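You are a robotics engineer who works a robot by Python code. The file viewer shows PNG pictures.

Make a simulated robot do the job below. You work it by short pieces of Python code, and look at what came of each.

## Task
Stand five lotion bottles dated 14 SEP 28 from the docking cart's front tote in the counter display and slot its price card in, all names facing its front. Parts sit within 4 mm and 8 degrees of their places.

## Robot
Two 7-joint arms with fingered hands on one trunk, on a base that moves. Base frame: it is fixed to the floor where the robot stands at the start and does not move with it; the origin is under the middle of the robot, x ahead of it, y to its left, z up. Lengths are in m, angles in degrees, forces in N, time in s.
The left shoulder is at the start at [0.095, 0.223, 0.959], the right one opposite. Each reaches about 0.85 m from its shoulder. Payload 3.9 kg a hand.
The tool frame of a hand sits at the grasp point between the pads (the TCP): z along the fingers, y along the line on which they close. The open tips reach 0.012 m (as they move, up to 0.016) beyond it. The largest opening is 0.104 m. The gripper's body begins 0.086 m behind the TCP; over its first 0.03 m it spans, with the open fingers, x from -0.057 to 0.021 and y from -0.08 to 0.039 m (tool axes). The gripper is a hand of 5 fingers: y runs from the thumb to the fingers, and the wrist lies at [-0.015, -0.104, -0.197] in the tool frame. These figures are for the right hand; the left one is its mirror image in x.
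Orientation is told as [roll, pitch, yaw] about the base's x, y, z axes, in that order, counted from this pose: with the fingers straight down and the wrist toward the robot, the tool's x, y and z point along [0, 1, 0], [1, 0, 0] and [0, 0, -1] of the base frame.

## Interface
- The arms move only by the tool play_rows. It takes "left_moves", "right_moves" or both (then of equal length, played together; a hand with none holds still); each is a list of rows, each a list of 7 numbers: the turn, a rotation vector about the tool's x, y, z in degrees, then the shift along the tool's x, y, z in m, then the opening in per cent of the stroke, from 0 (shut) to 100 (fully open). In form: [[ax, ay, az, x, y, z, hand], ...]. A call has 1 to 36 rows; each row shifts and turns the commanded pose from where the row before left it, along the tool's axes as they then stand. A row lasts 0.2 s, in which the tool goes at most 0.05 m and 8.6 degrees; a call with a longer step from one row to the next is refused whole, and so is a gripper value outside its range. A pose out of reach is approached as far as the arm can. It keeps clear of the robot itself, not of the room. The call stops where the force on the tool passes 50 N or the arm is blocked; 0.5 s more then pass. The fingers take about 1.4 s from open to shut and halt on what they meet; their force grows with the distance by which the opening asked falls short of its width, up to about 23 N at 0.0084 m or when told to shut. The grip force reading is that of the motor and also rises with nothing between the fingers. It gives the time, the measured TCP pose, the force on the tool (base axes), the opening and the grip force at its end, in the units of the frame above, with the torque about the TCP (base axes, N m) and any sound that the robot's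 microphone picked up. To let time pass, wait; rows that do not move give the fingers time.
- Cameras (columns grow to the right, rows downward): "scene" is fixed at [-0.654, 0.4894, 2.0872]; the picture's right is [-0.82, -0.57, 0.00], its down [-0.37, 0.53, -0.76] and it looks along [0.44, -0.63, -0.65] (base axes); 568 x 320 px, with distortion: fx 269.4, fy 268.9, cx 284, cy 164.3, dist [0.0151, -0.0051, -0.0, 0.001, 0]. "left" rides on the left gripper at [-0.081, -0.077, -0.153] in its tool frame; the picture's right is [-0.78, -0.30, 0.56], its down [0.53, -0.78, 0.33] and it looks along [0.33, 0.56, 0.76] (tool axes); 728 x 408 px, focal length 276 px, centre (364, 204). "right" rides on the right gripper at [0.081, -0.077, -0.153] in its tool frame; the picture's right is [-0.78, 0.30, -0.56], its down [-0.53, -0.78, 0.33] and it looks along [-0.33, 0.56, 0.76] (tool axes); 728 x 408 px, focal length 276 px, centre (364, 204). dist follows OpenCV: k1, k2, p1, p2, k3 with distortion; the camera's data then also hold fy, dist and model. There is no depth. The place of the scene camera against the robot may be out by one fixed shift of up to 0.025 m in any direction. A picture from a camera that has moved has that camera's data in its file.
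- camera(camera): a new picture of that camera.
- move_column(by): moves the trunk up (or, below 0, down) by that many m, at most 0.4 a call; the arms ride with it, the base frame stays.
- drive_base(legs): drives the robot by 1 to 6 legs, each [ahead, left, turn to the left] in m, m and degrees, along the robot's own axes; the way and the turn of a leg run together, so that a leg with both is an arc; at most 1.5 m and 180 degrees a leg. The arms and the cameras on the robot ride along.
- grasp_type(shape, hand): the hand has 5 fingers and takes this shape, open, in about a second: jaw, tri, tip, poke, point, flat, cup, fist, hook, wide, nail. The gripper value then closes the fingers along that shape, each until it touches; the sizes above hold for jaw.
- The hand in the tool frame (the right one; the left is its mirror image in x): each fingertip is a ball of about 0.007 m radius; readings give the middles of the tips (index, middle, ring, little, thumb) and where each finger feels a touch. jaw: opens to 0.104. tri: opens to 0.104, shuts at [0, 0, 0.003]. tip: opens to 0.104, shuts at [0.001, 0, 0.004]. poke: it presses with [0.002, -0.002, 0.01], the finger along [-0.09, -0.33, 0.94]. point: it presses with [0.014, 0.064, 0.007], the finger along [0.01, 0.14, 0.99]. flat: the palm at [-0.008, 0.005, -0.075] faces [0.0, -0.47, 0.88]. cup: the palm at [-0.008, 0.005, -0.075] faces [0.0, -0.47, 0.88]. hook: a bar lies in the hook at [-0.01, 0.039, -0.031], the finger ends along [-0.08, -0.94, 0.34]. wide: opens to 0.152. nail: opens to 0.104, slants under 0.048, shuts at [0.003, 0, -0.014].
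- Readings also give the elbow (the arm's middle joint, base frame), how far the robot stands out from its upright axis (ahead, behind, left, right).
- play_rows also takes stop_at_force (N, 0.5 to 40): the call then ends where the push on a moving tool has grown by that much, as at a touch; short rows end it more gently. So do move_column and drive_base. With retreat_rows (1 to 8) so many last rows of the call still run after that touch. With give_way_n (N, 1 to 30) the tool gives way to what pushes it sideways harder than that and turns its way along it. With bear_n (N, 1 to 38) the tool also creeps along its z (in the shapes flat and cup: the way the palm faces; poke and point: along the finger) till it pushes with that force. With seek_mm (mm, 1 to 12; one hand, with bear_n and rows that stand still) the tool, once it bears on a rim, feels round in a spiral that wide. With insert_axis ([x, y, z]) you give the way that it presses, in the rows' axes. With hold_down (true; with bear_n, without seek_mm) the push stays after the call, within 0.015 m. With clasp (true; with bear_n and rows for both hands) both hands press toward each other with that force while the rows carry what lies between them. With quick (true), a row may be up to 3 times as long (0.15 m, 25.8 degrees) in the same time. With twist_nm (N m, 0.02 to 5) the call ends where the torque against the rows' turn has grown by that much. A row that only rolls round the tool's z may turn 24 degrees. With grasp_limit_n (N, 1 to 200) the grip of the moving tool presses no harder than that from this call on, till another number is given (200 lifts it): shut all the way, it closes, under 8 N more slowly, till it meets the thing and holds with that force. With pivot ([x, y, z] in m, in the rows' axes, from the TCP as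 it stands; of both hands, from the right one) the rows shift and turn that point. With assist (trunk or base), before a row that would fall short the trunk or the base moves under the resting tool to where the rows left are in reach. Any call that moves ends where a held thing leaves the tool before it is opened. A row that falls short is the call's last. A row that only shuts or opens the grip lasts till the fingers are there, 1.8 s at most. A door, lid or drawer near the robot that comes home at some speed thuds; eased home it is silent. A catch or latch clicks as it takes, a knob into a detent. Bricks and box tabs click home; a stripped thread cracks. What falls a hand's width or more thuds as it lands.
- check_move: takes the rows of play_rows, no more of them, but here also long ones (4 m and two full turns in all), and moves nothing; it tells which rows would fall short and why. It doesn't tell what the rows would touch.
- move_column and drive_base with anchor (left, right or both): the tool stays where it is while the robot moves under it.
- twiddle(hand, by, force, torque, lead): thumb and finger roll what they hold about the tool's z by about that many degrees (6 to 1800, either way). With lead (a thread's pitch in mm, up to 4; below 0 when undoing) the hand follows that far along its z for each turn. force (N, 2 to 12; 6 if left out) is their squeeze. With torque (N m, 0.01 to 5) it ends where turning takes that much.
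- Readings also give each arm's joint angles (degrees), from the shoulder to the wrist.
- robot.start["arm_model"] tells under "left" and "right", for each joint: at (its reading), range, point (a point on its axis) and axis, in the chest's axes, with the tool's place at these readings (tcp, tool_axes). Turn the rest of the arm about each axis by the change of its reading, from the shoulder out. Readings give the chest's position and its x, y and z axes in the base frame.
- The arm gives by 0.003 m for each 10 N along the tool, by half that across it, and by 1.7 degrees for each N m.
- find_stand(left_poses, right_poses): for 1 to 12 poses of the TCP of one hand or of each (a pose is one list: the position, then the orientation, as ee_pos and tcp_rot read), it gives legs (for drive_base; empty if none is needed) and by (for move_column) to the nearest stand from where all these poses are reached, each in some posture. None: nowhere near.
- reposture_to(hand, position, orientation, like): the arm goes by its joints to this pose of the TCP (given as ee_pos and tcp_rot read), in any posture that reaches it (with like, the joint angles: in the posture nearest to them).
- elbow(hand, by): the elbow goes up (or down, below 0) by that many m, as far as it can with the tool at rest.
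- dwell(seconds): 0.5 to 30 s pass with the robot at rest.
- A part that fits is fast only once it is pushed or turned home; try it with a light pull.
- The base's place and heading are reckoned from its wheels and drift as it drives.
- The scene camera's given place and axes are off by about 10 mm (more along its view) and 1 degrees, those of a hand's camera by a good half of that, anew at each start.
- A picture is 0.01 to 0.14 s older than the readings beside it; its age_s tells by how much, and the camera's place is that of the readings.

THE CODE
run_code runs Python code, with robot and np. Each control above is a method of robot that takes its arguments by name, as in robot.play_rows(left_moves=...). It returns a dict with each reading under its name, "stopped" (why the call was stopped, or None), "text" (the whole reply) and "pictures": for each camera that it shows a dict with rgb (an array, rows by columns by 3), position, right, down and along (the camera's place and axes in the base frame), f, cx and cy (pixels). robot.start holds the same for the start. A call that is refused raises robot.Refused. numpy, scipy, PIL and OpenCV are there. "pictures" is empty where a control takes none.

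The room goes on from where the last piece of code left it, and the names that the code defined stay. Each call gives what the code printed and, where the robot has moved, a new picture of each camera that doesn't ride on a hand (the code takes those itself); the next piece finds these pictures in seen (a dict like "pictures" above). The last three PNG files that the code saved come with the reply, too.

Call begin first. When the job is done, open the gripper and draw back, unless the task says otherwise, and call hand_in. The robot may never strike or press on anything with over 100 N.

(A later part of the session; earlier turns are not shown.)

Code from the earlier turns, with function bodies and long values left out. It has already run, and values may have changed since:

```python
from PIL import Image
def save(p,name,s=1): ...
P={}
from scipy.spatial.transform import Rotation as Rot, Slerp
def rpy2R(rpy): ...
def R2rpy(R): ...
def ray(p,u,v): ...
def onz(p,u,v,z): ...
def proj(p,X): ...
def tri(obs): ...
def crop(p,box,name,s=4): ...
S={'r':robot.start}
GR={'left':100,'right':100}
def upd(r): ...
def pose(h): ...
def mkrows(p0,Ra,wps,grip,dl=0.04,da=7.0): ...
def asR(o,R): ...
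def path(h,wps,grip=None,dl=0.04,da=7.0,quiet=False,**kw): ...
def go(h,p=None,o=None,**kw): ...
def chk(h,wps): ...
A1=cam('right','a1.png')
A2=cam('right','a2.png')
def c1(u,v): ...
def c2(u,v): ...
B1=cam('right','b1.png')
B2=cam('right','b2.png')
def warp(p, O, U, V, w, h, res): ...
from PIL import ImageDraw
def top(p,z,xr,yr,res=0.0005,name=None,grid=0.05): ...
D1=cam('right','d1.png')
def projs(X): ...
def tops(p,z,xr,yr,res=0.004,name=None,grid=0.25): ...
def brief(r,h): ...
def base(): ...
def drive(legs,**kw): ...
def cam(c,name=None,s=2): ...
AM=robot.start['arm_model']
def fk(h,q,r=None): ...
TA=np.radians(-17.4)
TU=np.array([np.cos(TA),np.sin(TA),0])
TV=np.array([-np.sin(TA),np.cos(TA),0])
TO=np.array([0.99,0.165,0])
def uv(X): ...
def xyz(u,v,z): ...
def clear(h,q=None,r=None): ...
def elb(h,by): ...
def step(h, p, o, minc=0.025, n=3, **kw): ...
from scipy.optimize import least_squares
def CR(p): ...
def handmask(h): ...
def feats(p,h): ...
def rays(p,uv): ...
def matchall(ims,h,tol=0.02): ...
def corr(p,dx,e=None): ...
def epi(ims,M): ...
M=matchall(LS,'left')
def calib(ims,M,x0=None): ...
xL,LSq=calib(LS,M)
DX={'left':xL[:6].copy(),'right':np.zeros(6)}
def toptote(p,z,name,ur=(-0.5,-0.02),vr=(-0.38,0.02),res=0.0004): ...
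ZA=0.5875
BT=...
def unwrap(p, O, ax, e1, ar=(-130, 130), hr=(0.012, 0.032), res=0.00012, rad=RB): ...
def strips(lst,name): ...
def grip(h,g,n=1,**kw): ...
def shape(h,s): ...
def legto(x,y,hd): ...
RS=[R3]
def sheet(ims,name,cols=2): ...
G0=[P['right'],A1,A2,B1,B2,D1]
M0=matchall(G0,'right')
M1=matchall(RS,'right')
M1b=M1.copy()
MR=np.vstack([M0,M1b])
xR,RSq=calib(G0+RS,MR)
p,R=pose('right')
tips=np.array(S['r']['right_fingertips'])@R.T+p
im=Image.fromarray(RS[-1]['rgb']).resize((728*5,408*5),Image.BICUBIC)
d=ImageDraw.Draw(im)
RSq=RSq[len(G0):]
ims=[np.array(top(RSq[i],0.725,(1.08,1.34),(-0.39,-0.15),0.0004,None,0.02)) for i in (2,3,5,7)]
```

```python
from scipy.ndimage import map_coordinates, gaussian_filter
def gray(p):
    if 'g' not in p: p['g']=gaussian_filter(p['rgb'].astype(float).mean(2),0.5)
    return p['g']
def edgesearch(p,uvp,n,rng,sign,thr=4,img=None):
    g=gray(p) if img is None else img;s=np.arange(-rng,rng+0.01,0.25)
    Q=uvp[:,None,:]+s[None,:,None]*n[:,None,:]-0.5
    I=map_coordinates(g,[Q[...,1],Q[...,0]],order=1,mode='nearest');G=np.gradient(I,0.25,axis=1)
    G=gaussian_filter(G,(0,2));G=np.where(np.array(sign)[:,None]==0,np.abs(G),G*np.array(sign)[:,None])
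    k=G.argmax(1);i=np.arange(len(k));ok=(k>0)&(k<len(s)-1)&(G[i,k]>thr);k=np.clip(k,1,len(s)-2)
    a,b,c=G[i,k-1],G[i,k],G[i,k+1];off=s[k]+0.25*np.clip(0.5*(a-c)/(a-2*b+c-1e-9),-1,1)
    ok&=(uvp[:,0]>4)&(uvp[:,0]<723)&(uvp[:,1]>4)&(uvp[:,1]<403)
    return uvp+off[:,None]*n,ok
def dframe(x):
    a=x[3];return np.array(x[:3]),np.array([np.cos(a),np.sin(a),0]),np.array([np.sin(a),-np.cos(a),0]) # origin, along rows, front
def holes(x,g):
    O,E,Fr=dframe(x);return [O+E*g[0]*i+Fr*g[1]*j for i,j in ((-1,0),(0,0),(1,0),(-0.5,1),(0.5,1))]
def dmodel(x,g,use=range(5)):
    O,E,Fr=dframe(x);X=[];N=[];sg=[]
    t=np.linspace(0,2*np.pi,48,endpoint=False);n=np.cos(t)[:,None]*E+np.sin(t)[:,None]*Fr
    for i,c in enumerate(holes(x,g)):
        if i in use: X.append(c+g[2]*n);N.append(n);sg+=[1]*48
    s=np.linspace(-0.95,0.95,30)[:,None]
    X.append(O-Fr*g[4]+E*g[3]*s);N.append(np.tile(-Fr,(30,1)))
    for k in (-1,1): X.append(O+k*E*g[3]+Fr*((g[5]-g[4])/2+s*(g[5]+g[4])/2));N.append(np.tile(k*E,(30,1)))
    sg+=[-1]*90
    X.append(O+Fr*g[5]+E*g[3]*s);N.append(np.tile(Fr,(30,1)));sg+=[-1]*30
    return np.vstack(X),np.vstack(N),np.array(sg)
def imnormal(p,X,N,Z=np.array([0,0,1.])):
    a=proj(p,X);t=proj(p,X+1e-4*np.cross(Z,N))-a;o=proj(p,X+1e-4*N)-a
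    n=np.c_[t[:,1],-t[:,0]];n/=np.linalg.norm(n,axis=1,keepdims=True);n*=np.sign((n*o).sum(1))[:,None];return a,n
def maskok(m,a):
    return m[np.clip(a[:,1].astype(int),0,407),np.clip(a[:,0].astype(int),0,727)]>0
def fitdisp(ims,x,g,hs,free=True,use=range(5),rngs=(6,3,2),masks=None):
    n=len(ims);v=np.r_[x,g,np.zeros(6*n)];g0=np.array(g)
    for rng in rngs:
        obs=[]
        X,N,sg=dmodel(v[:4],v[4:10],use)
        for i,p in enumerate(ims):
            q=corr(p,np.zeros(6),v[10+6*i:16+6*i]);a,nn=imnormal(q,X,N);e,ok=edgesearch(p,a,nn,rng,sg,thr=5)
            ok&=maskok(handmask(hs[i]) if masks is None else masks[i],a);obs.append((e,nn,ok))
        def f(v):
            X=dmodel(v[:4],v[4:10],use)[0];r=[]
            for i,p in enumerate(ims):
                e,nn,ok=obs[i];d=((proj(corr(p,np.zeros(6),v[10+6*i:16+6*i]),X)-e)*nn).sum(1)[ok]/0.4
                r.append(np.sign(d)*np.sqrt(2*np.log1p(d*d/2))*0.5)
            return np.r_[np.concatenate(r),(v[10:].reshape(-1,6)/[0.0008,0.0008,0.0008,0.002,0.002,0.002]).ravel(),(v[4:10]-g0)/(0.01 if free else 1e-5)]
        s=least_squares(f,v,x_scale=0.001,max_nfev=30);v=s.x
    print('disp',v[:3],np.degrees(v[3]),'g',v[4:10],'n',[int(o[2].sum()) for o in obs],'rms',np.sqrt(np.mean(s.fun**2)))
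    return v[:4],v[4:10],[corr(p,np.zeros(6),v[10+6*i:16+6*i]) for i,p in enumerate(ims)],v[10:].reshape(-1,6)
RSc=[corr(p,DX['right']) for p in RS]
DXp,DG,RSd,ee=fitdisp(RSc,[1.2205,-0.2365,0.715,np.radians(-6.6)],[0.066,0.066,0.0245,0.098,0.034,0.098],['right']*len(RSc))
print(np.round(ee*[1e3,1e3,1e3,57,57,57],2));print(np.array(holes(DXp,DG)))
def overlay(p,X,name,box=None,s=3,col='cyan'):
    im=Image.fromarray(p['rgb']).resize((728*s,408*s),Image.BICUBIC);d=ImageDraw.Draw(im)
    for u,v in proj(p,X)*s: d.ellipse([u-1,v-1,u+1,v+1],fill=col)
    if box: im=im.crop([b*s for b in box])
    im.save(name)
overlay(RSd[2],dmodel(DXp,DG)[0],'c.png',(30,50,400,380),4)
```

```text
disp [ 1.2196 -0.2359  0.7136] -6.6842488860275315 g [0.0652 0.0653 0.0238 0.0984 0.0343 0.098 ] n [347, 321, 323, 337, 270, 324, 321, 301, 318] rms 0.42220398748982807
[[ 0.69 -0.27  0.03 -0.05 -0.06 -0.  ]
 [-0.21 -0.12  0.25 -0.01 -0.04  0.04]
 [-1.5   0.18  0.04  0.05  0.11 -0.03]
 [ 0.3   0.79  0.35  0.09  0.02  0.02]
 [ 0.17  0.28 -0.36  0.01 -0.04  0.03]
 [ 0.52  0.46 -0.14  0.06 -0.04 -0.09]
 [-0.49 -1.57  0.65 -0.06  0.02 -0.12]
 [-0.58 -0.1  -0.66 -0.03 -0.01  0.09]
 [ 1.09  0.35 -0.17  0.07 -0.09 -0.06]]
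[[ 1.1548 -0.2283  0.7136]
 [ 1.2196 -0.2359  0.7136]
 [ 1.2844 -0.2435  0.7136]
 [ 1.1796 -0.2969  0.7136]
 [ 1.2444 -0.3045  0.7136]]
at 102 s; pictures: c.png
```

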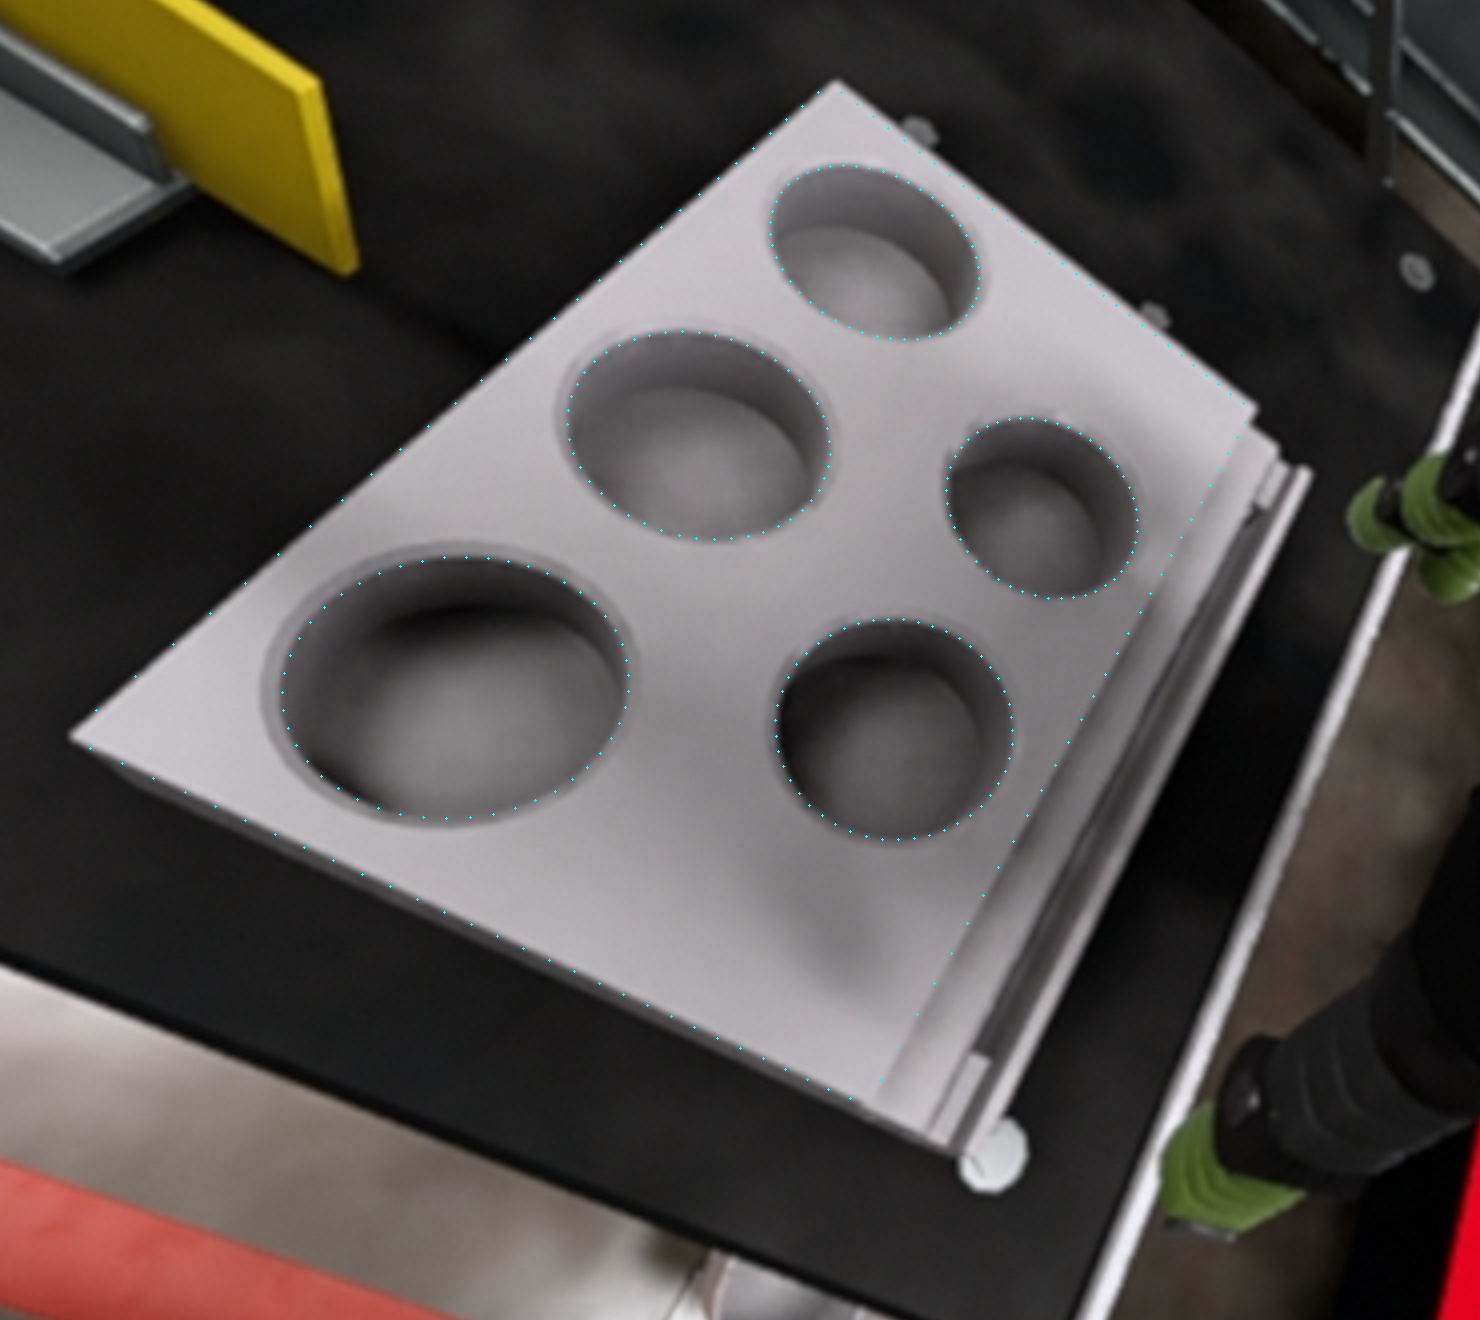

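```python
go('right',(1.08,-0.42,1.0),(0,0,50))
go('left',(0.76,-0.06,1.03),(0,0,10))
r=upd(robot.move_column(by=-0.1));brief(r,'left');brief(r,'right');base();print(clear('left'))
shape('left','tri')
step('left',(0.62,0.06,0.90),(0,0,-17.4),n=3)
chk('left',[(xyz(-0.40,-0.164,0.75),(0,0,-17.4)),(xyz(-0.40,-0.164,0.59),(0,0,-17.4))])
```

```text
right t 104.0 pos [1.0813, -0.4188, 1.0011] rot [-0.5, 0.1, 49.8] F [-0.1, -0.1, 0.2] T [-0.03, 0.04, -0.01] w 0.1037 gf 0.1 elb [1.1492, -0.7415, 1.0443] J [84.4, 52.7, -47.7, 129.5, 68.5, -104.2, 59.0]
left t 105.6 pos [0.7573, -0.0607, 1.0293] rot [-0.4, 0.0, 9.9] F [-0.3, -0.1, 0.4] T [0.0, -0.02, -0.04] w 0.1038 gf 0.0 elb [0.4343, -0.0833, 1.0161] J [71.9, 58.2, -26.0, 111.1, 85.6, -97.1, 8.1]
left t 107.4 pos [0.7572, -0.061, 0.9301] rot [-0.1, 0.1, 10.1] F [-0.8, -0.6, -0.5] T [0.01, -0.03, 0.02] w 0.1038 gf 0.1 elb [0.4438, -0.0528, 0.9029] J [79.1, 61.1, -19.3, 118.3, 90.2, -100.6, 13.1]
right t 107.4 pos [1.0797, -0.4187, 0.9034] rot [-0.2, 0.1, 49.9] F [-0.4, 0.8, -0.3] T [0.02, 0.0, -0.01] w 0.1037 gf 0.1 elb [1.1773, -0.6909, 0.9162] J [89.9, 49.2, -36.0, 136.3, 72.9, -115.2, 63.0]
base [0.6313, -0.5831, 45.3] out [0.543, 0.445, 0.587, 0.539] chest [0.6707, -0.5458, 0.9774] [0.6748, 0.6792, -0.2887] travel [-0.101, 0.29]
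{'upper': (0.062, 'rightwall'), 'fore': (0.067, 'rightwall'), 'fore2': (0.146, 'rightwall'), 'wrist': (0.255, 'rightwall'), 'palm': (0.194, 'rightwall'), 'cam': (0.273, 'rightwall')}
left t 111.7 pos [0.6208, 0.0587, 0.9021] rot [-0.2, 0.1, -17.5] F [0.3, -0.8, -0.4] T [-0.01, -0.01, 0.02] w 0.1021 gf 0.0 elb [0.3631, -0.0908, 0.9255] J [65.1, 76.6, -11.7, 87.3, 110.4, -104.5, -47.8]
  min clear ('upper', (0.086, 'rightwall'))
every row is in reach
left fingertips at the last pose, as now bent (base frame): [[0.61, 0.105, 0.587], [0.616, 0.121, 0.586], [0.558, 0.156, 0.646], [0.56, 0.168, 0.653], [0.5, 0.148, 0.589]]
at 112 s; pictures: scene
```

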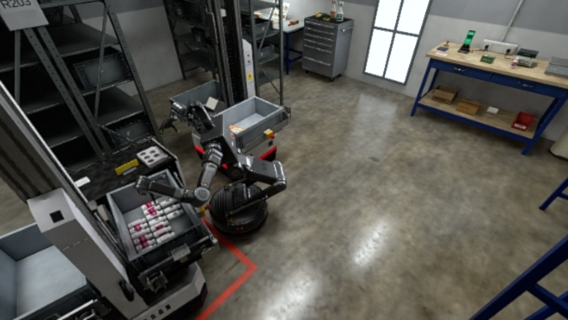

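```python
def ik(h,p,R,q0,ez=None,r=None):
    rg=np.array(AM[h]['range']);q0=np.clip(q0,rg[:,0]+0.5,rg[:,1]-0.5)
    def f(q):
        pts,_,t,Rt=fk(h,q,r)
        return np.r_[(t-p)*1000,Rot.from_matrix(Rt@R.T).as_rotvec()*200,(q-q0)*0.002,[] if ez is None else [(pts[3][2]-ez)*100]]
    s=least_squares(f,q0,bounds=(rg[:,0],rg[:,1]),max_nfev=80);return s.x,np.linalg.norm(s.fun[:6])
def scan(h,p,o,zs=(0.85,0.9,0.95,1.0,1.05,1.1),r=None):
    q=np.array(S['r'][h+'_joint angles'])
    for ez in zs:
        q,e=ik(h,np.array(p),asR(o,None),q,ez,r);c=clear(h,q,r)
        print(ez,'err %.1f'%e,np.round(q),np.round(fk(h,q,r)[0][3],3),{k:v[0] for k,v in c.items()})
scan('left',xyz(-0.40,-0.164,0.59),(0,0,-17.4))
scan('left',xyz(-0.40,-0.164,0.59),(0,10,-17.4))
```

```text
0.85 err 0.0 [ 36.  68. -21.  59. 110. -78. -92.] [ 0.366 -0.106  0.85 ] {'upper': 0.03, 'fore': -0.013, 'fore2': -0.008, 'wrist': 0.016, 'palm': 0.052, 'cam': 0.066}
0.9 err 0.0 [ 59.  76. -63.  59. 131. -68. -98.] [ 0.365 -0.09   0.9  ] {'upper': 0.064, 'fore': 0.027, 'fore2': 0.012, 'wrist': 0.016, 'palm': 0.052, 'cam': 0.066}
0.95 err 0.0 [ 106.   75. -130.   59.  157.  -61. -109.] [ 0.387 -0.07   0.95 ] {'upper': 0.106, 'fore': 0.07, 'fore2': 0.015, 'wrist': 0.016, 'palm': 0.052, 'cam': 0.066}
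1.0 err 0.6 [ 114.   73. -143.   59.  164.  -60. -113.] [ 0.396 -0.065  0.962] {'upper': 0.117, 'fore': 0.08, 'fore2': 0.016, 'wrist': 0.016, 'palm': 0.052, 'cam': 0.066}
1.05 err 1.4 [ 115.   73. -144.   60.  164.  -59. -113.] [ 0.396 -0.065  0.963] {'upper': 0.118, 'fore': 0.081, 'fore2': 0.017, 'wrist': 0.017, 'palm': 0.053, 'cam': 0.067}
1.1 err 2.1 [ 116.   73. -145.   60.  164.  -59. -112.] [ 0.395 -0.066  0.964] {'upper': 0.12, 'fore': 0.082, 'fore2': 0.017, 'wrist': 0.017, 'palm': 0.053, 'cam': 0.068}
0.85 err 0.0 [ 36.  68. -20.  66.  98. -77. -83.] [ 0.367 -0.106  0.85 ] {'upper': 0.03, 'fore': -0.008, 'fore2': -0.003, 'wrist': 0.052, 'palm': 0.079, 'cam': 0.093}
0.9 err 0.0 [ 57.  76. -57.  66. 115. -67. -86.] [ 0.364 -0.091  0.9  ] {'upper': 0.064, 'fore': 0.031, 'fore2': 0.036, 'wrist': 0.052, 'palm': 0.079, 'cam': 0.093}
0.95 err 0.0 [ 105.   77. -121.   66.  136.  -57.  -93.] [ 0.38  -0.074  0.95 ] {'upper': 0.107, 'fore': 0.072, 'fore2': 0.049, 'wrist': 0.052, 'palm': 0.079, 'cam': 0.093}
1.0 err 0.1 [ 121.   72. -147.   66.  149.  -53. -100.] [ 0.398 -0.065  0.975] {'upper': 0.131, 'fore': 0.093, 'fore2': 0.052, 'wrist': 0.052, 'palm': 0.079, 'cam': 0.093}
1.05 err 0.3 [ 121.   72. -147.   66.  149.  -53. -100.] [ 0.397 -0.065  0.975] {'upper': 0.131, 'fore': 0.093, 'fore2': 0.052, 'wrist': 0.053, 'palm': 0.08, 'cam': 0.093}
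1.1 err 0.5 [ 121.   72. -147.   66.  149.  -53. -100.] [ 0.397 -0.065  0.975] {'upper': 0.131, 'fore': 0.093, 'fore2': 0.052, 'wrist': 0.053, 'palm': 0.08, 'cam': 0.093}
at 112 s; pictures: none, as the robot has not moved
```

```python
step('left',xyz(-0.39,-0.164,0.80),(0,10,-17.4),n=2)
elb('left',0.09)
step('left',xyz(-0.39,-0.164,0.72),(0,10,-17.4),n=2)
L17=cam('left','l17.png')
```

```text
left t 113.6 pos [0.5683, 0.1244, 0.7996] rot [0.0, 9.9, -17.2] F [0.1, 0.1, -0.2] T [-0.04, 0.02, -0.01] w 0.1021 gf 0.0 elb [0.3645, -0.0903, 0.912] J [57.2, 75.8, -16.0, 75.4, 98.6, -101.3, -66.1]
  min clear ('upper', (0.074, 'rightwall'))
left t 117.0 pos [0.5707, 0.1239, 0.8033] rot [0.6, 9.6, -17.3] F [0.1, 0.1, 3.4] T [0.07, -0.01, 0.0] w 0.1021 gf 0.0 elb [0.3468, -0.0958, 0.9914] J [140.0, 83.1, -119.8, 75.3, 118.5, -85.0, -71.6]
{'upper': (0.156, 'rightwall'), 'fore': (0.157, 'rightwall'), 'fore2': (0.142, 'mast'), 'wrist': (0.141, 'mast'), 'palm': (0.137, 'leftwall'), 'cam': (0.164, 'mast')}
left t 118.7 pos [0.5715, 0.1261, 0.7206] rot [-0.3, 10.1, -17.3] F [0.2, 0.0, 0.8] T [0.01, 0.01, -0.01] w 0.1021 gf 0.1 elb [0.3492, -0.0949, 0.9763] J [129.8, 83.3, -121.5, 75.5, 121.3, -74.6, -76.8]
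  min clear ('palm', (0.108, 'leftwall'))
at 119 s; pictures: scene, l17.png
```

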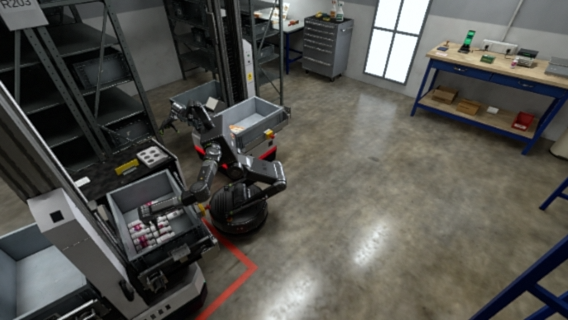

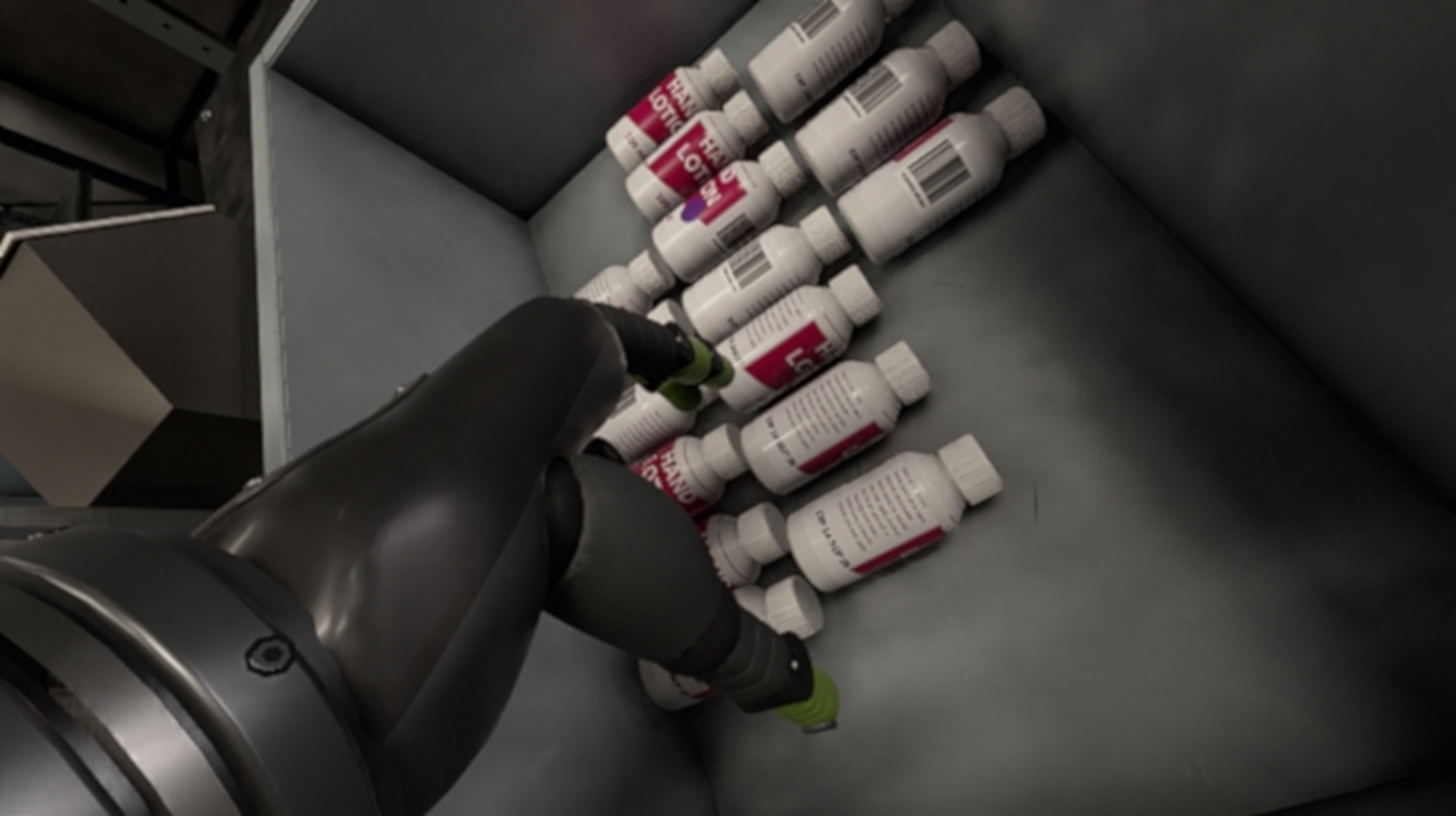

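```python
def buildmap(ims,h,M):
    F=[feats(p,h) for p in ims];e=np.abs(epi(ims,M));acc={}
    for m in M[e<0.5]:
        a,b=ims[int(m[0])],ims[int(m[1])];c=ray(a,m[2],m[3])@ray(b,m[4],m[5])
        if c<np.cos(np.radians(10)):
            X=tri([(a,m[2],m[3]),(b,m[4],m[5])])[0]
            for i,u,v in ((m[0],m[2],m[3]),(m[1],m[4],m[5])): acc.setdefault((int(i),u,v),[]).append(X)
    Xs=[];Ds=[]
    for (i,u,v),L in acc.items():
        k=np.argmin(np.abs(F[i][0]-[u,v]).sum(1));Xs.append(np.median(L,0));Ds.append(F[i][1][k])
    return np.array(Xs),np.array(Ds)
MAPX,MAPD=buildmap(LSq,'left',M);print(len(MAPX))
TO0=TO.copy();TA0=TA;CEN=xyz(-0.28,-0.18,0.6)
def reloc(ps,h,gate=25):
    global TO,TA,TU,TV
    obs=[]
    for p in ps:
        q=corr(p,DX[h]);k,d=feats(p,h);pr=proj(q,MAPX)
        D=np.sqrt(np.maximum(0,2-2*d@MAPD.T));D[np.linalg.norm(k[:,None]-pr[None],axis=2)>gate]=9
        j=D.argmin(1);ok=D[np.arange(len(k)),j]<0.38;obs.append((q,k[ok],MAPX[j[ok]]))
    def T(x,X): return (X-CEN)@Rot.from_rotvec([x[4],x[5],x[3]]).as_matrix().T+CEN+x[:3]
    def f(x): return np.r_[np.concatenate([(proj(q,T(x,X))-k).ravel() for q,k,X in obs]),x[4:]/0.002]
    x=np.zeros(6)
    for fs in (5,2,0.7): x=least_squares(f,x,loss='cauchy',f_scale=fs,x_scale=0.001).x
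    e=np.abs(f(x)[:-2]);print('reloc',x[:3]*1e3,np.degrees(x[3:]),'n',len(e)//2,'inl',(e<1).sum()//2)
    c,s=np.cos(x[3]),np.sin(x[3]);TO=(TO0-CEN)@np.array([[c,s,0],[-s,c,0],[0,0,1]])+CEN+[x[0],x[1],0];TA=TA0+x[3]
    TU=np.array([np.cos(TA),np.sin(TA),0]);TV=np.array([-np.sin(TA),np.cos(TA),0]);return x
x=reloc([L17],'left')
toptote(corr(L17,DX['left']),ZA+x[2],'t1.png',ur=(-0.48,-0.2),vr=(-0.28,0.02),res=0.0003)
```

```text
3418
reloc [ 4.4539 -4.0064  0.5179] [ 0.1014 -0.0093 -0.0042] n 492 inl 267
at 119 s; pictures: t1.png
```

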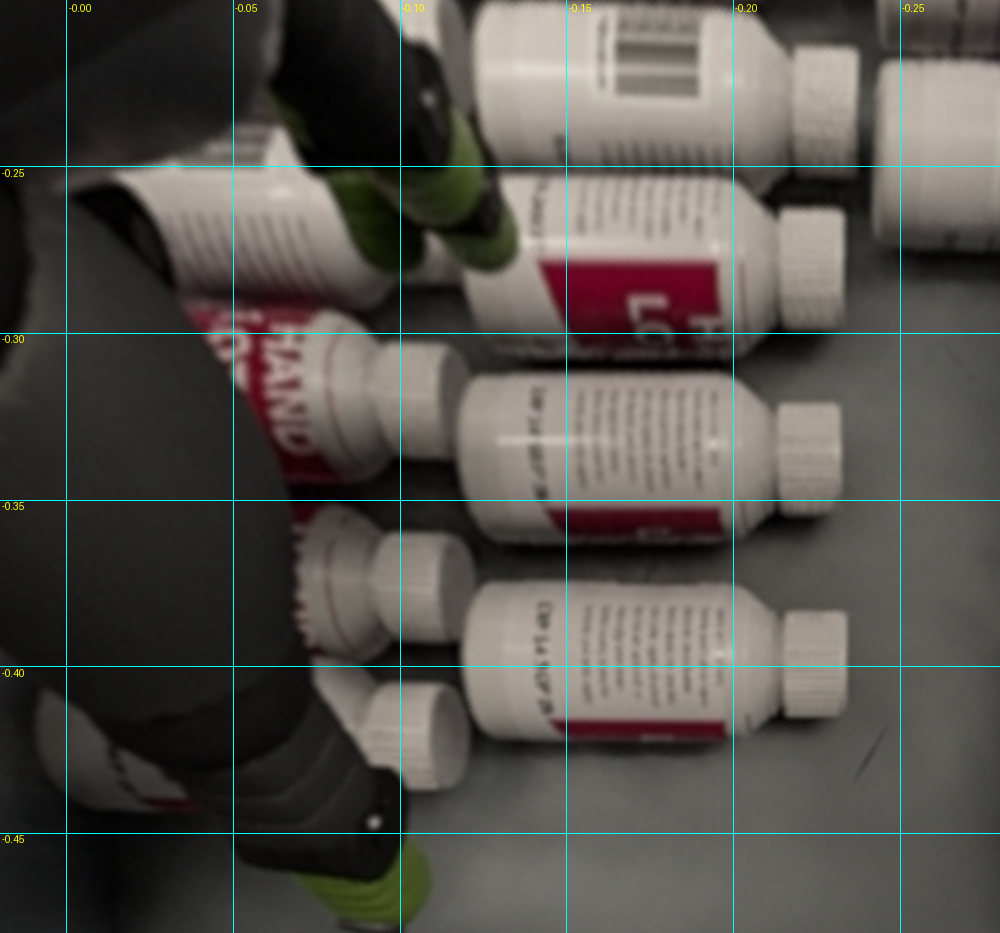

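```python
TU0=np.array([np.cos(TA0),np.sin(TA0),0]);TV0=np.array([-np.sin(TA0),np.cos(TA0),0])
def xyz0(u,v,z): return TO0+u*TU0+v*TV0+np.array([0,0,z])
PR=np.array([0.0225,0.0155,0.111,0.094,0.002])  # body r, cap r, length, cap start, bottom chamfer
def perp(ax):
    e1=np.cross(ax,[0.3,0.5,0.81]);e1/=np.linalg.norm(e1);return e1,np.cross(ax,e1)
def sil(p,O,ax,pr=None):
    pr=PR if pr is None else pr
    C=p['position'];w=C-O;hc=w@ax;wp=w-hc*ax;D=np.linalg.norm(wp);e1=wp/D;e2=np.cross(ax,e1);X=[];N=[];T=[];K=[]
    for k,(r,hs) in enumerate(((pr[0],np.linspace(0.007,0.074,24)),(pr[1],np.linspace(pr[3]+0.002,pr[2]-0.002,7)))):
        c=min(1,r/D);s=np.sqrt(1-c*c)
        for sg in (-1,1):
            n=c*e1+sg*s*e2
            for h in hs: X.append(O+h*ax+r*n);N.append(n);T.append(ax);K.append(k)
    for k,(r,h,sg) in ((2,(pr[0]-0.0008,0.0008,-1)),(3,(pr[1]-0.0003,pr[2]-0.0003,1))):
        far=(hc-h)*sg>0
        for t in np.linspace(-1,1,14):
            n=(np.cos(t)*e1+np.sin(t)*e2)*(-1 if far else 1);X.append(O+h*ax+r*n);N.append(n+sg*ax);T.append(np.cross(ax,n));K.append(k)
    return np.array(X),np.array(N),np.array(T),np.array(K)
def imn(p,X,N,T):
    a=proj(p,X);t=proj(p,X+1e-4*T)-a;o=proj(p,X+1e-4*N)-a
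    n=np.c_[t[:,1],-t[:,0]];n/=np.linalg.norm(n,axis=1,keepdims=True);n*=np.sign((n*o).sum(1))[:,None];return a,n
def fitb(ims,O,ax,masks,sp=(0.005,0.005,0.005),sa=(0.05,0.05),rngs=(4,2.5,2),freeprof=False,sign=-1,kinds=(0,1,2,3),verbose=True):
    e1=np.cross(ax,[0,0,1.]) if abs(ax[2])<0.7 else np.cross(ax,[1.,0,0]);e1/=np.linalg.norm(e1);e2=np.cross(ax,e1)
    def un(v):
        a=ax+v[3]*e1+v[4]*e2;a/=np.linalg.norm(a);pr=PR.copy();pr[:3]+=v[5:8];return O+0.05*ax+v[:3]-0.05*a,a,pr
    v=np.zeros(8)
    for rng in rngs:
        obs=[]
        for p,m in zip(ims,masks):
            X,N,T,K=sil(p,*un(v));a,n=imn(p,X,N,T);e,ok=edgesearch(p,a,n,rng,[sign]*len(a),thr=4);obs.append((e,n,ok&maskok(m,a)&np.isin(K,kinds)))
        def f(v):
            r=[]
            for p,(e,n,ok) in zip(ims,obs):
                d=((proj(p,sil(p,*un(v))[0])-e)*n).sum(1)[ok]/0.5;r.append(np.sign(d)*np.sqrt(2*np.log1p(d*d/2))*0.5)
            return np.r_[np.concatenate(r),v[:3]/sp,v[3:5]/sa,v[5:]/(0.003 if freeprof else 1e-6)]
        s=least_squares(f,v,x_scale=[1e-3]*3+[0.01]*2+[1e-3]*3,max_nfev=25);v=s.x
    if verbose: print('bottle n',[int(o[2].sum()) for o in obs],'rms %.2f'%np.sqrt(np.mean(s.fun**2)),'sd',np.sqrt(np.diag(np.linalg.inv(s.jac.T@s.jac)))[:5]*[1e3,1e3,1e3,57,57])
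    return un(v)
HM={h:handmask(h) for h in ('left','right')}
for b,idx in (('B1',(5,6,7,8,12)),('B2',(3,5,6,7,8,12)),('C1',(1,2,3,4,8,9)),('C3',(1,2,4,9,10))):
    O,a,pr=fitb([LSq[i] for i in idx],xyz0(*BT[b],ZA),-TV0,[HM['left']]*9,freeprof=True)
    print(b,[(O-TO0)@TU0,(O-TO0)@TV0,O[2]],'yaw',np.degrees(np.arctan2(a@TU0,-a@TV0)),a[2],pr)
    if b=='B1': overlay(LSq[5],sil(LSq[5],O,a,pr)[0],'c.png',(470,190,660,400),5)
def lab(b,p):
    u,v=BT[b];im=Image.fromarray(unwrap(p,xyz0(u,v,ZA),-TV0,np.array([0,0,1.]),(-120,120),(0.005,0.085),0.0225*np.radians(1/3)));d=ImageDraw.Draw(im)
    for a in range(-120,120,20): d.line([((a+120)*3,0),((a+120)*3,12)],fill='cyan');d.text(((a+120)*3+2,12),str(a),fill='cyan')
    return np.array(im)
Image.fromarray(np.vstack([np.hstack([lab('A3',LSq[7]),lab('B5',LSq[10])]),np.hstack([lab('B7',LSq[10]),lab('B1',LSq[5])])])).save('lab.png')
```

```text
bottle n [75, 83, 70, 51, 85] rms 0.35 sd [0.0921 0.1533 0.3939 0.1111 0.5735]
B1 [np.float64(-0.3983353800480711), np.float64(-0.12618877353319202), np.float64(0.587427158345185)] yaw -0.35843945225043694 -0.0024089973965995275 [0.0235 0.0154 0.1074 0.094  0.002 ]
bottle n [58, 85, 83, 86, 61, 83] rms 0.36 sd [0.1161 0.145  0.3123 0.1569 0.4952]
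B2 [np.float64(-0.33806135317035607), np.float64(-0.1244716262344061), np.float64(0.5865033571282355)] yaw 0.4987024123964933 0.0018262930559253929 [0.0237 0.0153 0.1076 0.094  0.002 ]
bottle n [83, 88, 81, 76, 82, 82] rms 0.38 sd [0.0765 0.1642 0.2097 0.0986 0.29  ]
C1 [np.float64(-0.24658651385972497), np.float64(-0.24274814791807406), np.float64(0.5875121328714822)] yaw -0.8565244454999387 -0.01854346942038624 [0.0236 0.0158 0.1078 0.094  0.002 ]
bottle n [90, 86, 82, 78, 78] rms 0.32 sd [0.1276 0.1559 0.2086 0.1791 0.295 ]
C3 [np.float64(-0.10921776629893258), np.float64(-0.24485488617113513), np.float64(0.5874669476686608)] yaw -0.028936186379237155 -0.015253853125868563 [0.0236 0.0157 0.1082 0.094  0.002 ]
at 119 s; pictures: c.png, lab.png
```

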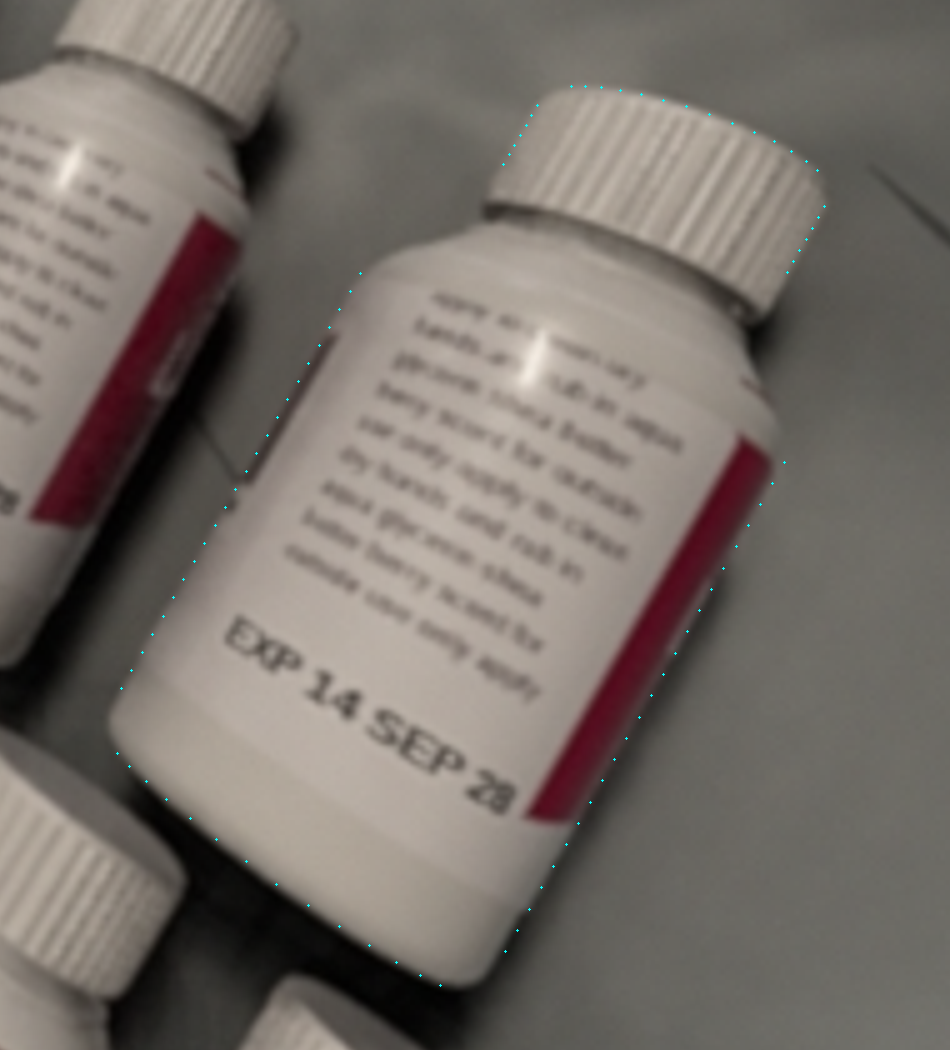

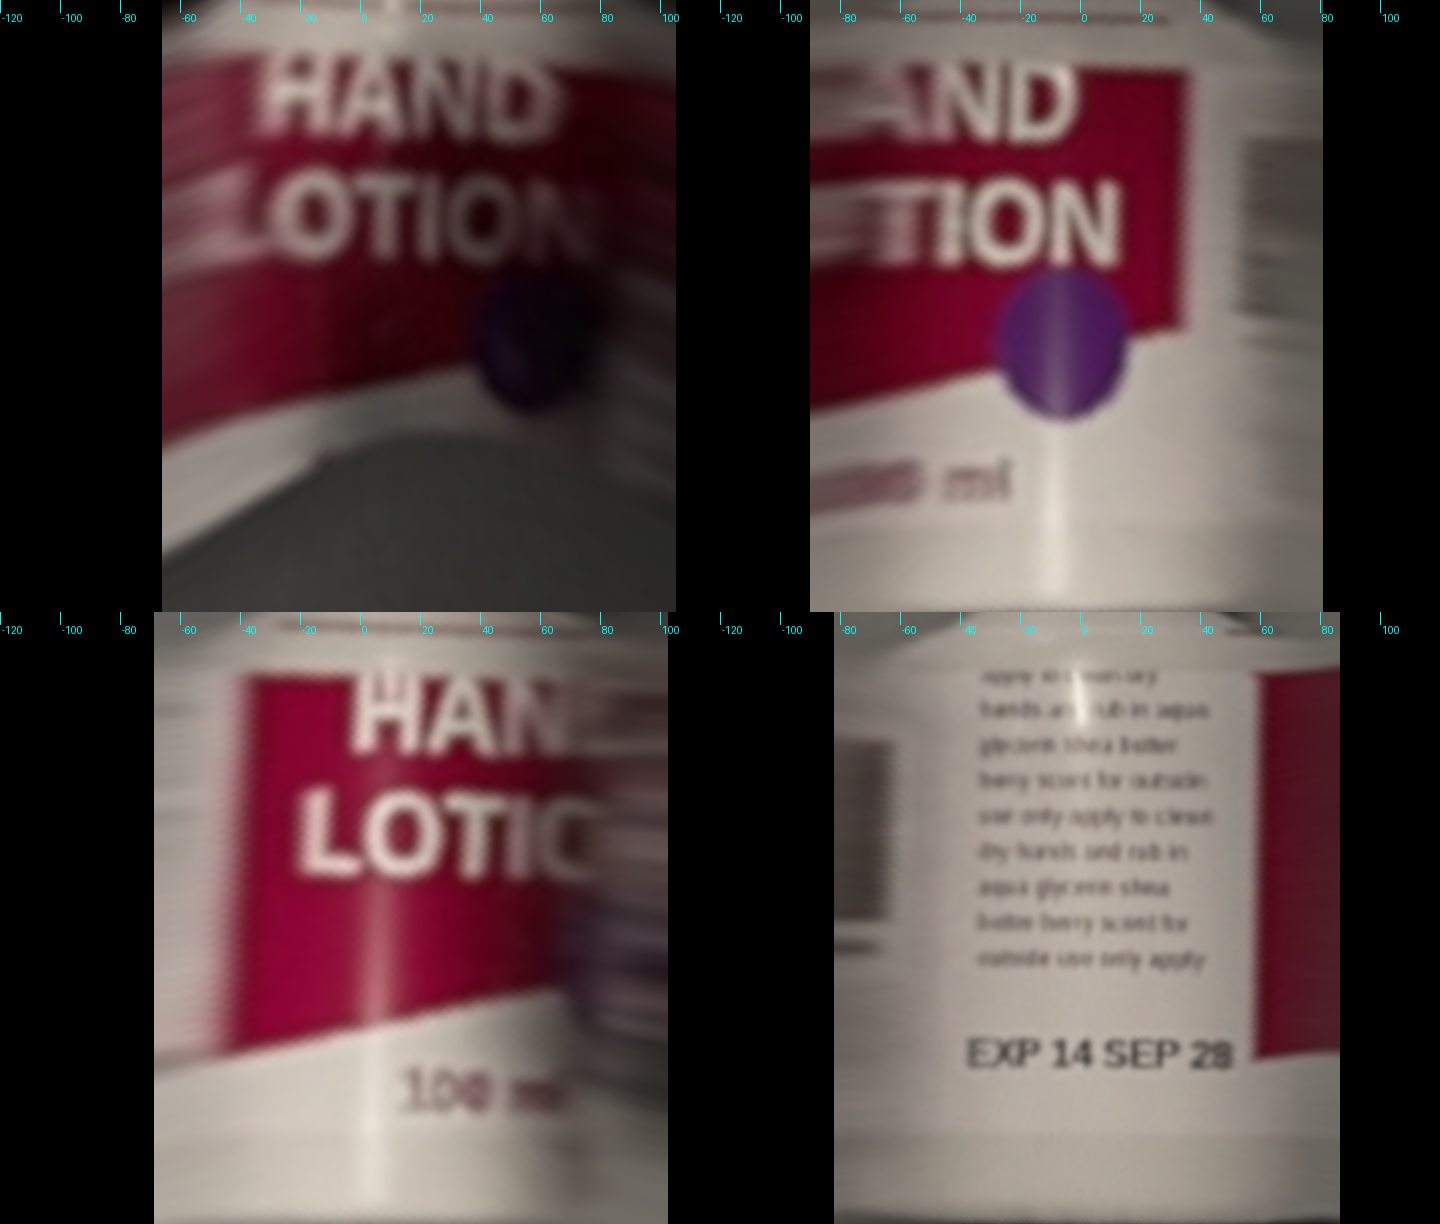

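```python
PR=np.array([0.0235,0.0155,0.108,0.091,0.002]);RB=0.023
def gpose(u,v0,h,pitch,roll=0,dy=0,byaw=0,dz=0.003):
    R=rpy2R((0,0,np.degrees(TA)+byaw));R=Rot.from_rotvec(TV*np.radians(pitch)).as_matrix()@R
    R=Rot.from_rotvec(R[:,1]*np.radians(roll)).as_matrix()@R
    return xyz(u,v0-h,ZA)-dz*R[:,2]+dy*R[:,1],R
pg,Rg=gpose(-0.3983,-0.126,0.042,10,dy=-0.005);print(pg,R2rpy(Rg))
grip('left',55)
step('left',pg+[0,0,0.045],Rg,n=2,dl=0.02)
L18=cam('left');x=reloc([L18],'left');print(S['r']['left_fingertips'])
crop(L18,(280,120,560,380),'c.png',4)
```

```text
[0.5599 0.1209 0.5913] [  0.      10.     -17.2986]
left t 122.5 pos [0.557, 0.121, 0.6349] rot [0.2, 9.7, -17.3] F [0.3, -0.5, 0.4] T [-0.01, 0.01, -0.01] w 0.0564 gf 0.0 elb [0.356, -0.089, 0.962] J [116.4, 82.0, -123.6, 73.2, 128.5, -62.1, -86.5]
  min clear ('wrist', (0.062, 'nearwall'))
reloc [ 6.0182 -4.6635  0.1634] [ 0.1586  0.0069 -0.0224] n 250 inl 134
[[-0.0093, 0.0363, 0.0047], [0.0084, 0.0358, 0.0035], [0.0257, -0.0077, -0.055], [0.0373, -0.0089, -0.0615], [-0.0003, -0.0363, 0.0026]]
at 122 s; pictures: scene, c.png
```

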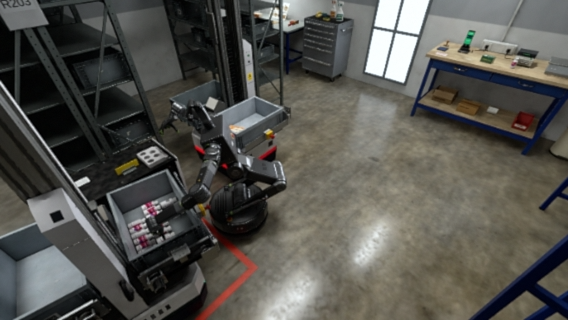

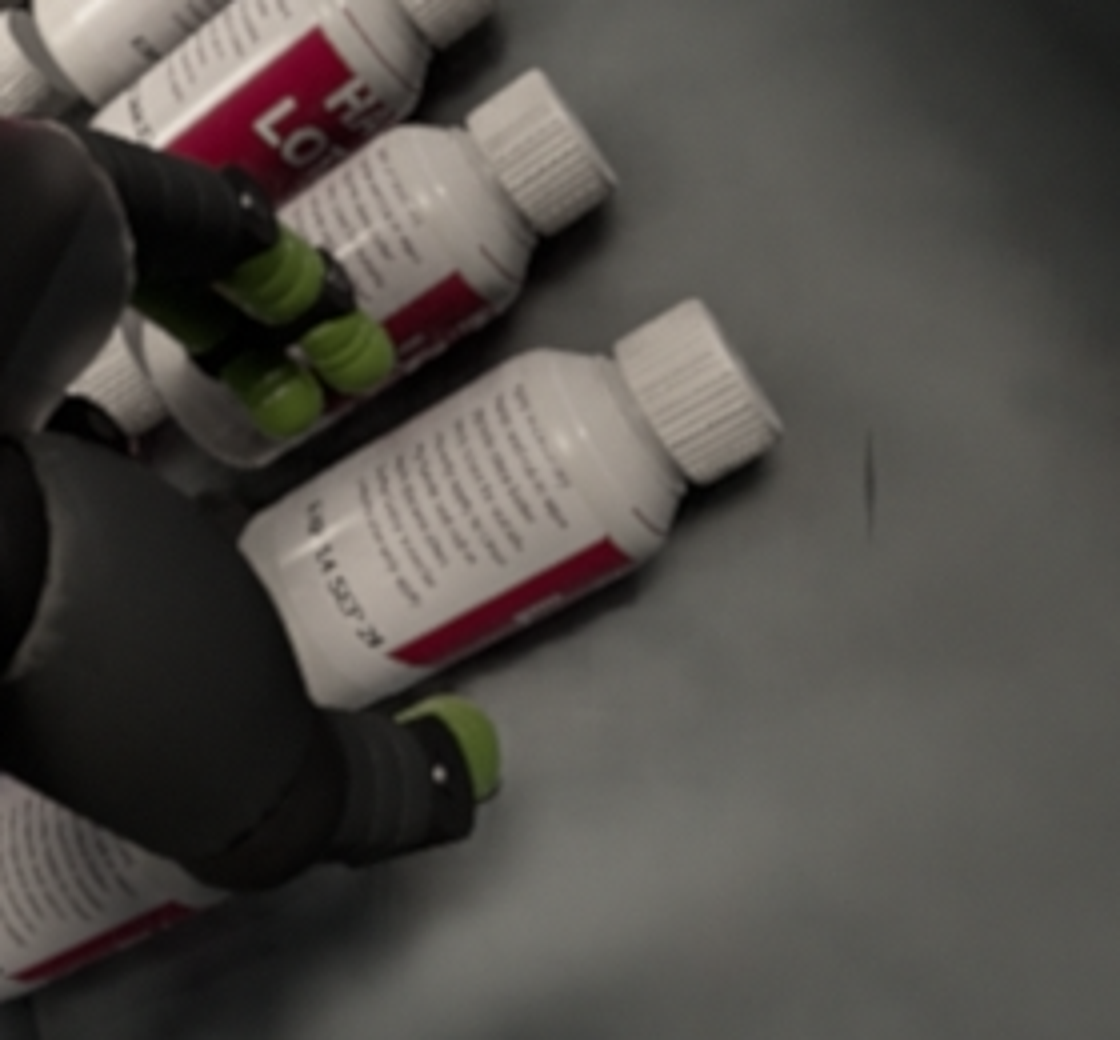

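```python
CMD={}
def cpose(h): return CMD[h] if h in CMD else pose(h)
def path(h,wps,grip=None,dl=0.04,da=7.0,quiet=False,k=0.35,**kw):
    p,R=cpose(h)
    pm,Rm=pose(h)
    if np.linalg.norm(pm-p)>0.006 or Rot.from_matrix(Rm.T@R).magnitude()>0.04: p,R=pm,Rm
    if grip is None: grip=GR[h]
    GR[h]=grip
    W=[];Rl=R;pl=p
    for a,o in wps:
        Rl=asR(o,Rl); pl=pl if a is None else np.array(a,float); W.append((pl,Rl))
    rows=mkrows(p,R,W,grip,dl,da)
    for i in range(0,len(rows),36):
        r=upd(robot.play_rows(**{h+'_moves':rows[i:i+36]},**kw))
        if r['stopped']: break
    pm,Rm=pose(h)
    if r['stopped'] or 'out of reach' in r['text'] or 'bear_n' in kw or 'give_way_n' in kw: CMD.pop(h,None)
    else: CMD[h]=(pl+k*(pm-pl),Rl@Rot.from_rotvec(k*Rot.from_matrix(Rl.T@Rm).as_rotvec()).as_matrix())
    if not quiet or r['stopped']: brief(r,h)
    return r
def drive(legs,**kw):
    CMD.clear();r=upd(robot.drive_base(legs=legs,**kw));brief(r,'left');brief(r,'right');base();return r
def elb(h,by):
    CMD.pop(h,None);r=upd(robot.elbow(hand=h,by=by));brief(r,h);print(clear(h));return r
def column(by,**kw):
    CMD.clear();r=upd(robot.move_column(by=by,**kw));brief(r,'left');brief(r,'right');base();return r
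pg,Rg=gpose(-0.3983,-0.126,0.042,10,dy=-0.0055)
go('left',pg+[0,0,0.035],Rg)
go('left',pg,Rg,dl=0.005,stop_at_force=6);print(pg,clear('left'))
L19=cam('left');crop(L19,(280,120,560,380),'c.png',4)
```

```text
left t 123.0 pos [0.5608, 0.1196, 0.6267] rot [0.4, 10.0, -17.3] F [0.3, 0.1, 0.0] T [0.01, -0.02, -0.01] w 0.0564 gf 0.1 elb [0.3566, -0.0891, 0.9621] J [115.3, 81.4, -123.7, 73.5, 128.6, -60.5, -86.4]
left t 124.5 pos [0.5623, 0.1204, 0.6151] rot [-0.1, 10.0, -17.3] F [-0.6, 0.3, 0.6] T [-0.01, -0.06, 0.01] w 0.056 gf 0.0 elb [0.3656, -0.0841, 0.9599] J [112.7, 80.2, -123.4, 72.4, 130.3, -59.3, -87.6]
   >> left_touch: [-, [0.0073, 0.0525, -0.0017], -, -, -]
   >> stopped in row 5 (left hand): the force on the tool changed by as much as was asked; the commanded pose now lies on the row's line, as far along as the tool got
[0.5609 0.1203 0.5914] {'upper': (0.119, 'rightwall'), 'fore': (0.084, 'rightwall'), 'fore2': (0.058, 'nearwall'), 'wrist': (0.059, 'nearwall'), 'palm': (0.079, 'nearwall'), 'cam': (0.087, 'rightwall')}
at 125 s; pictures: scene, c.png
```

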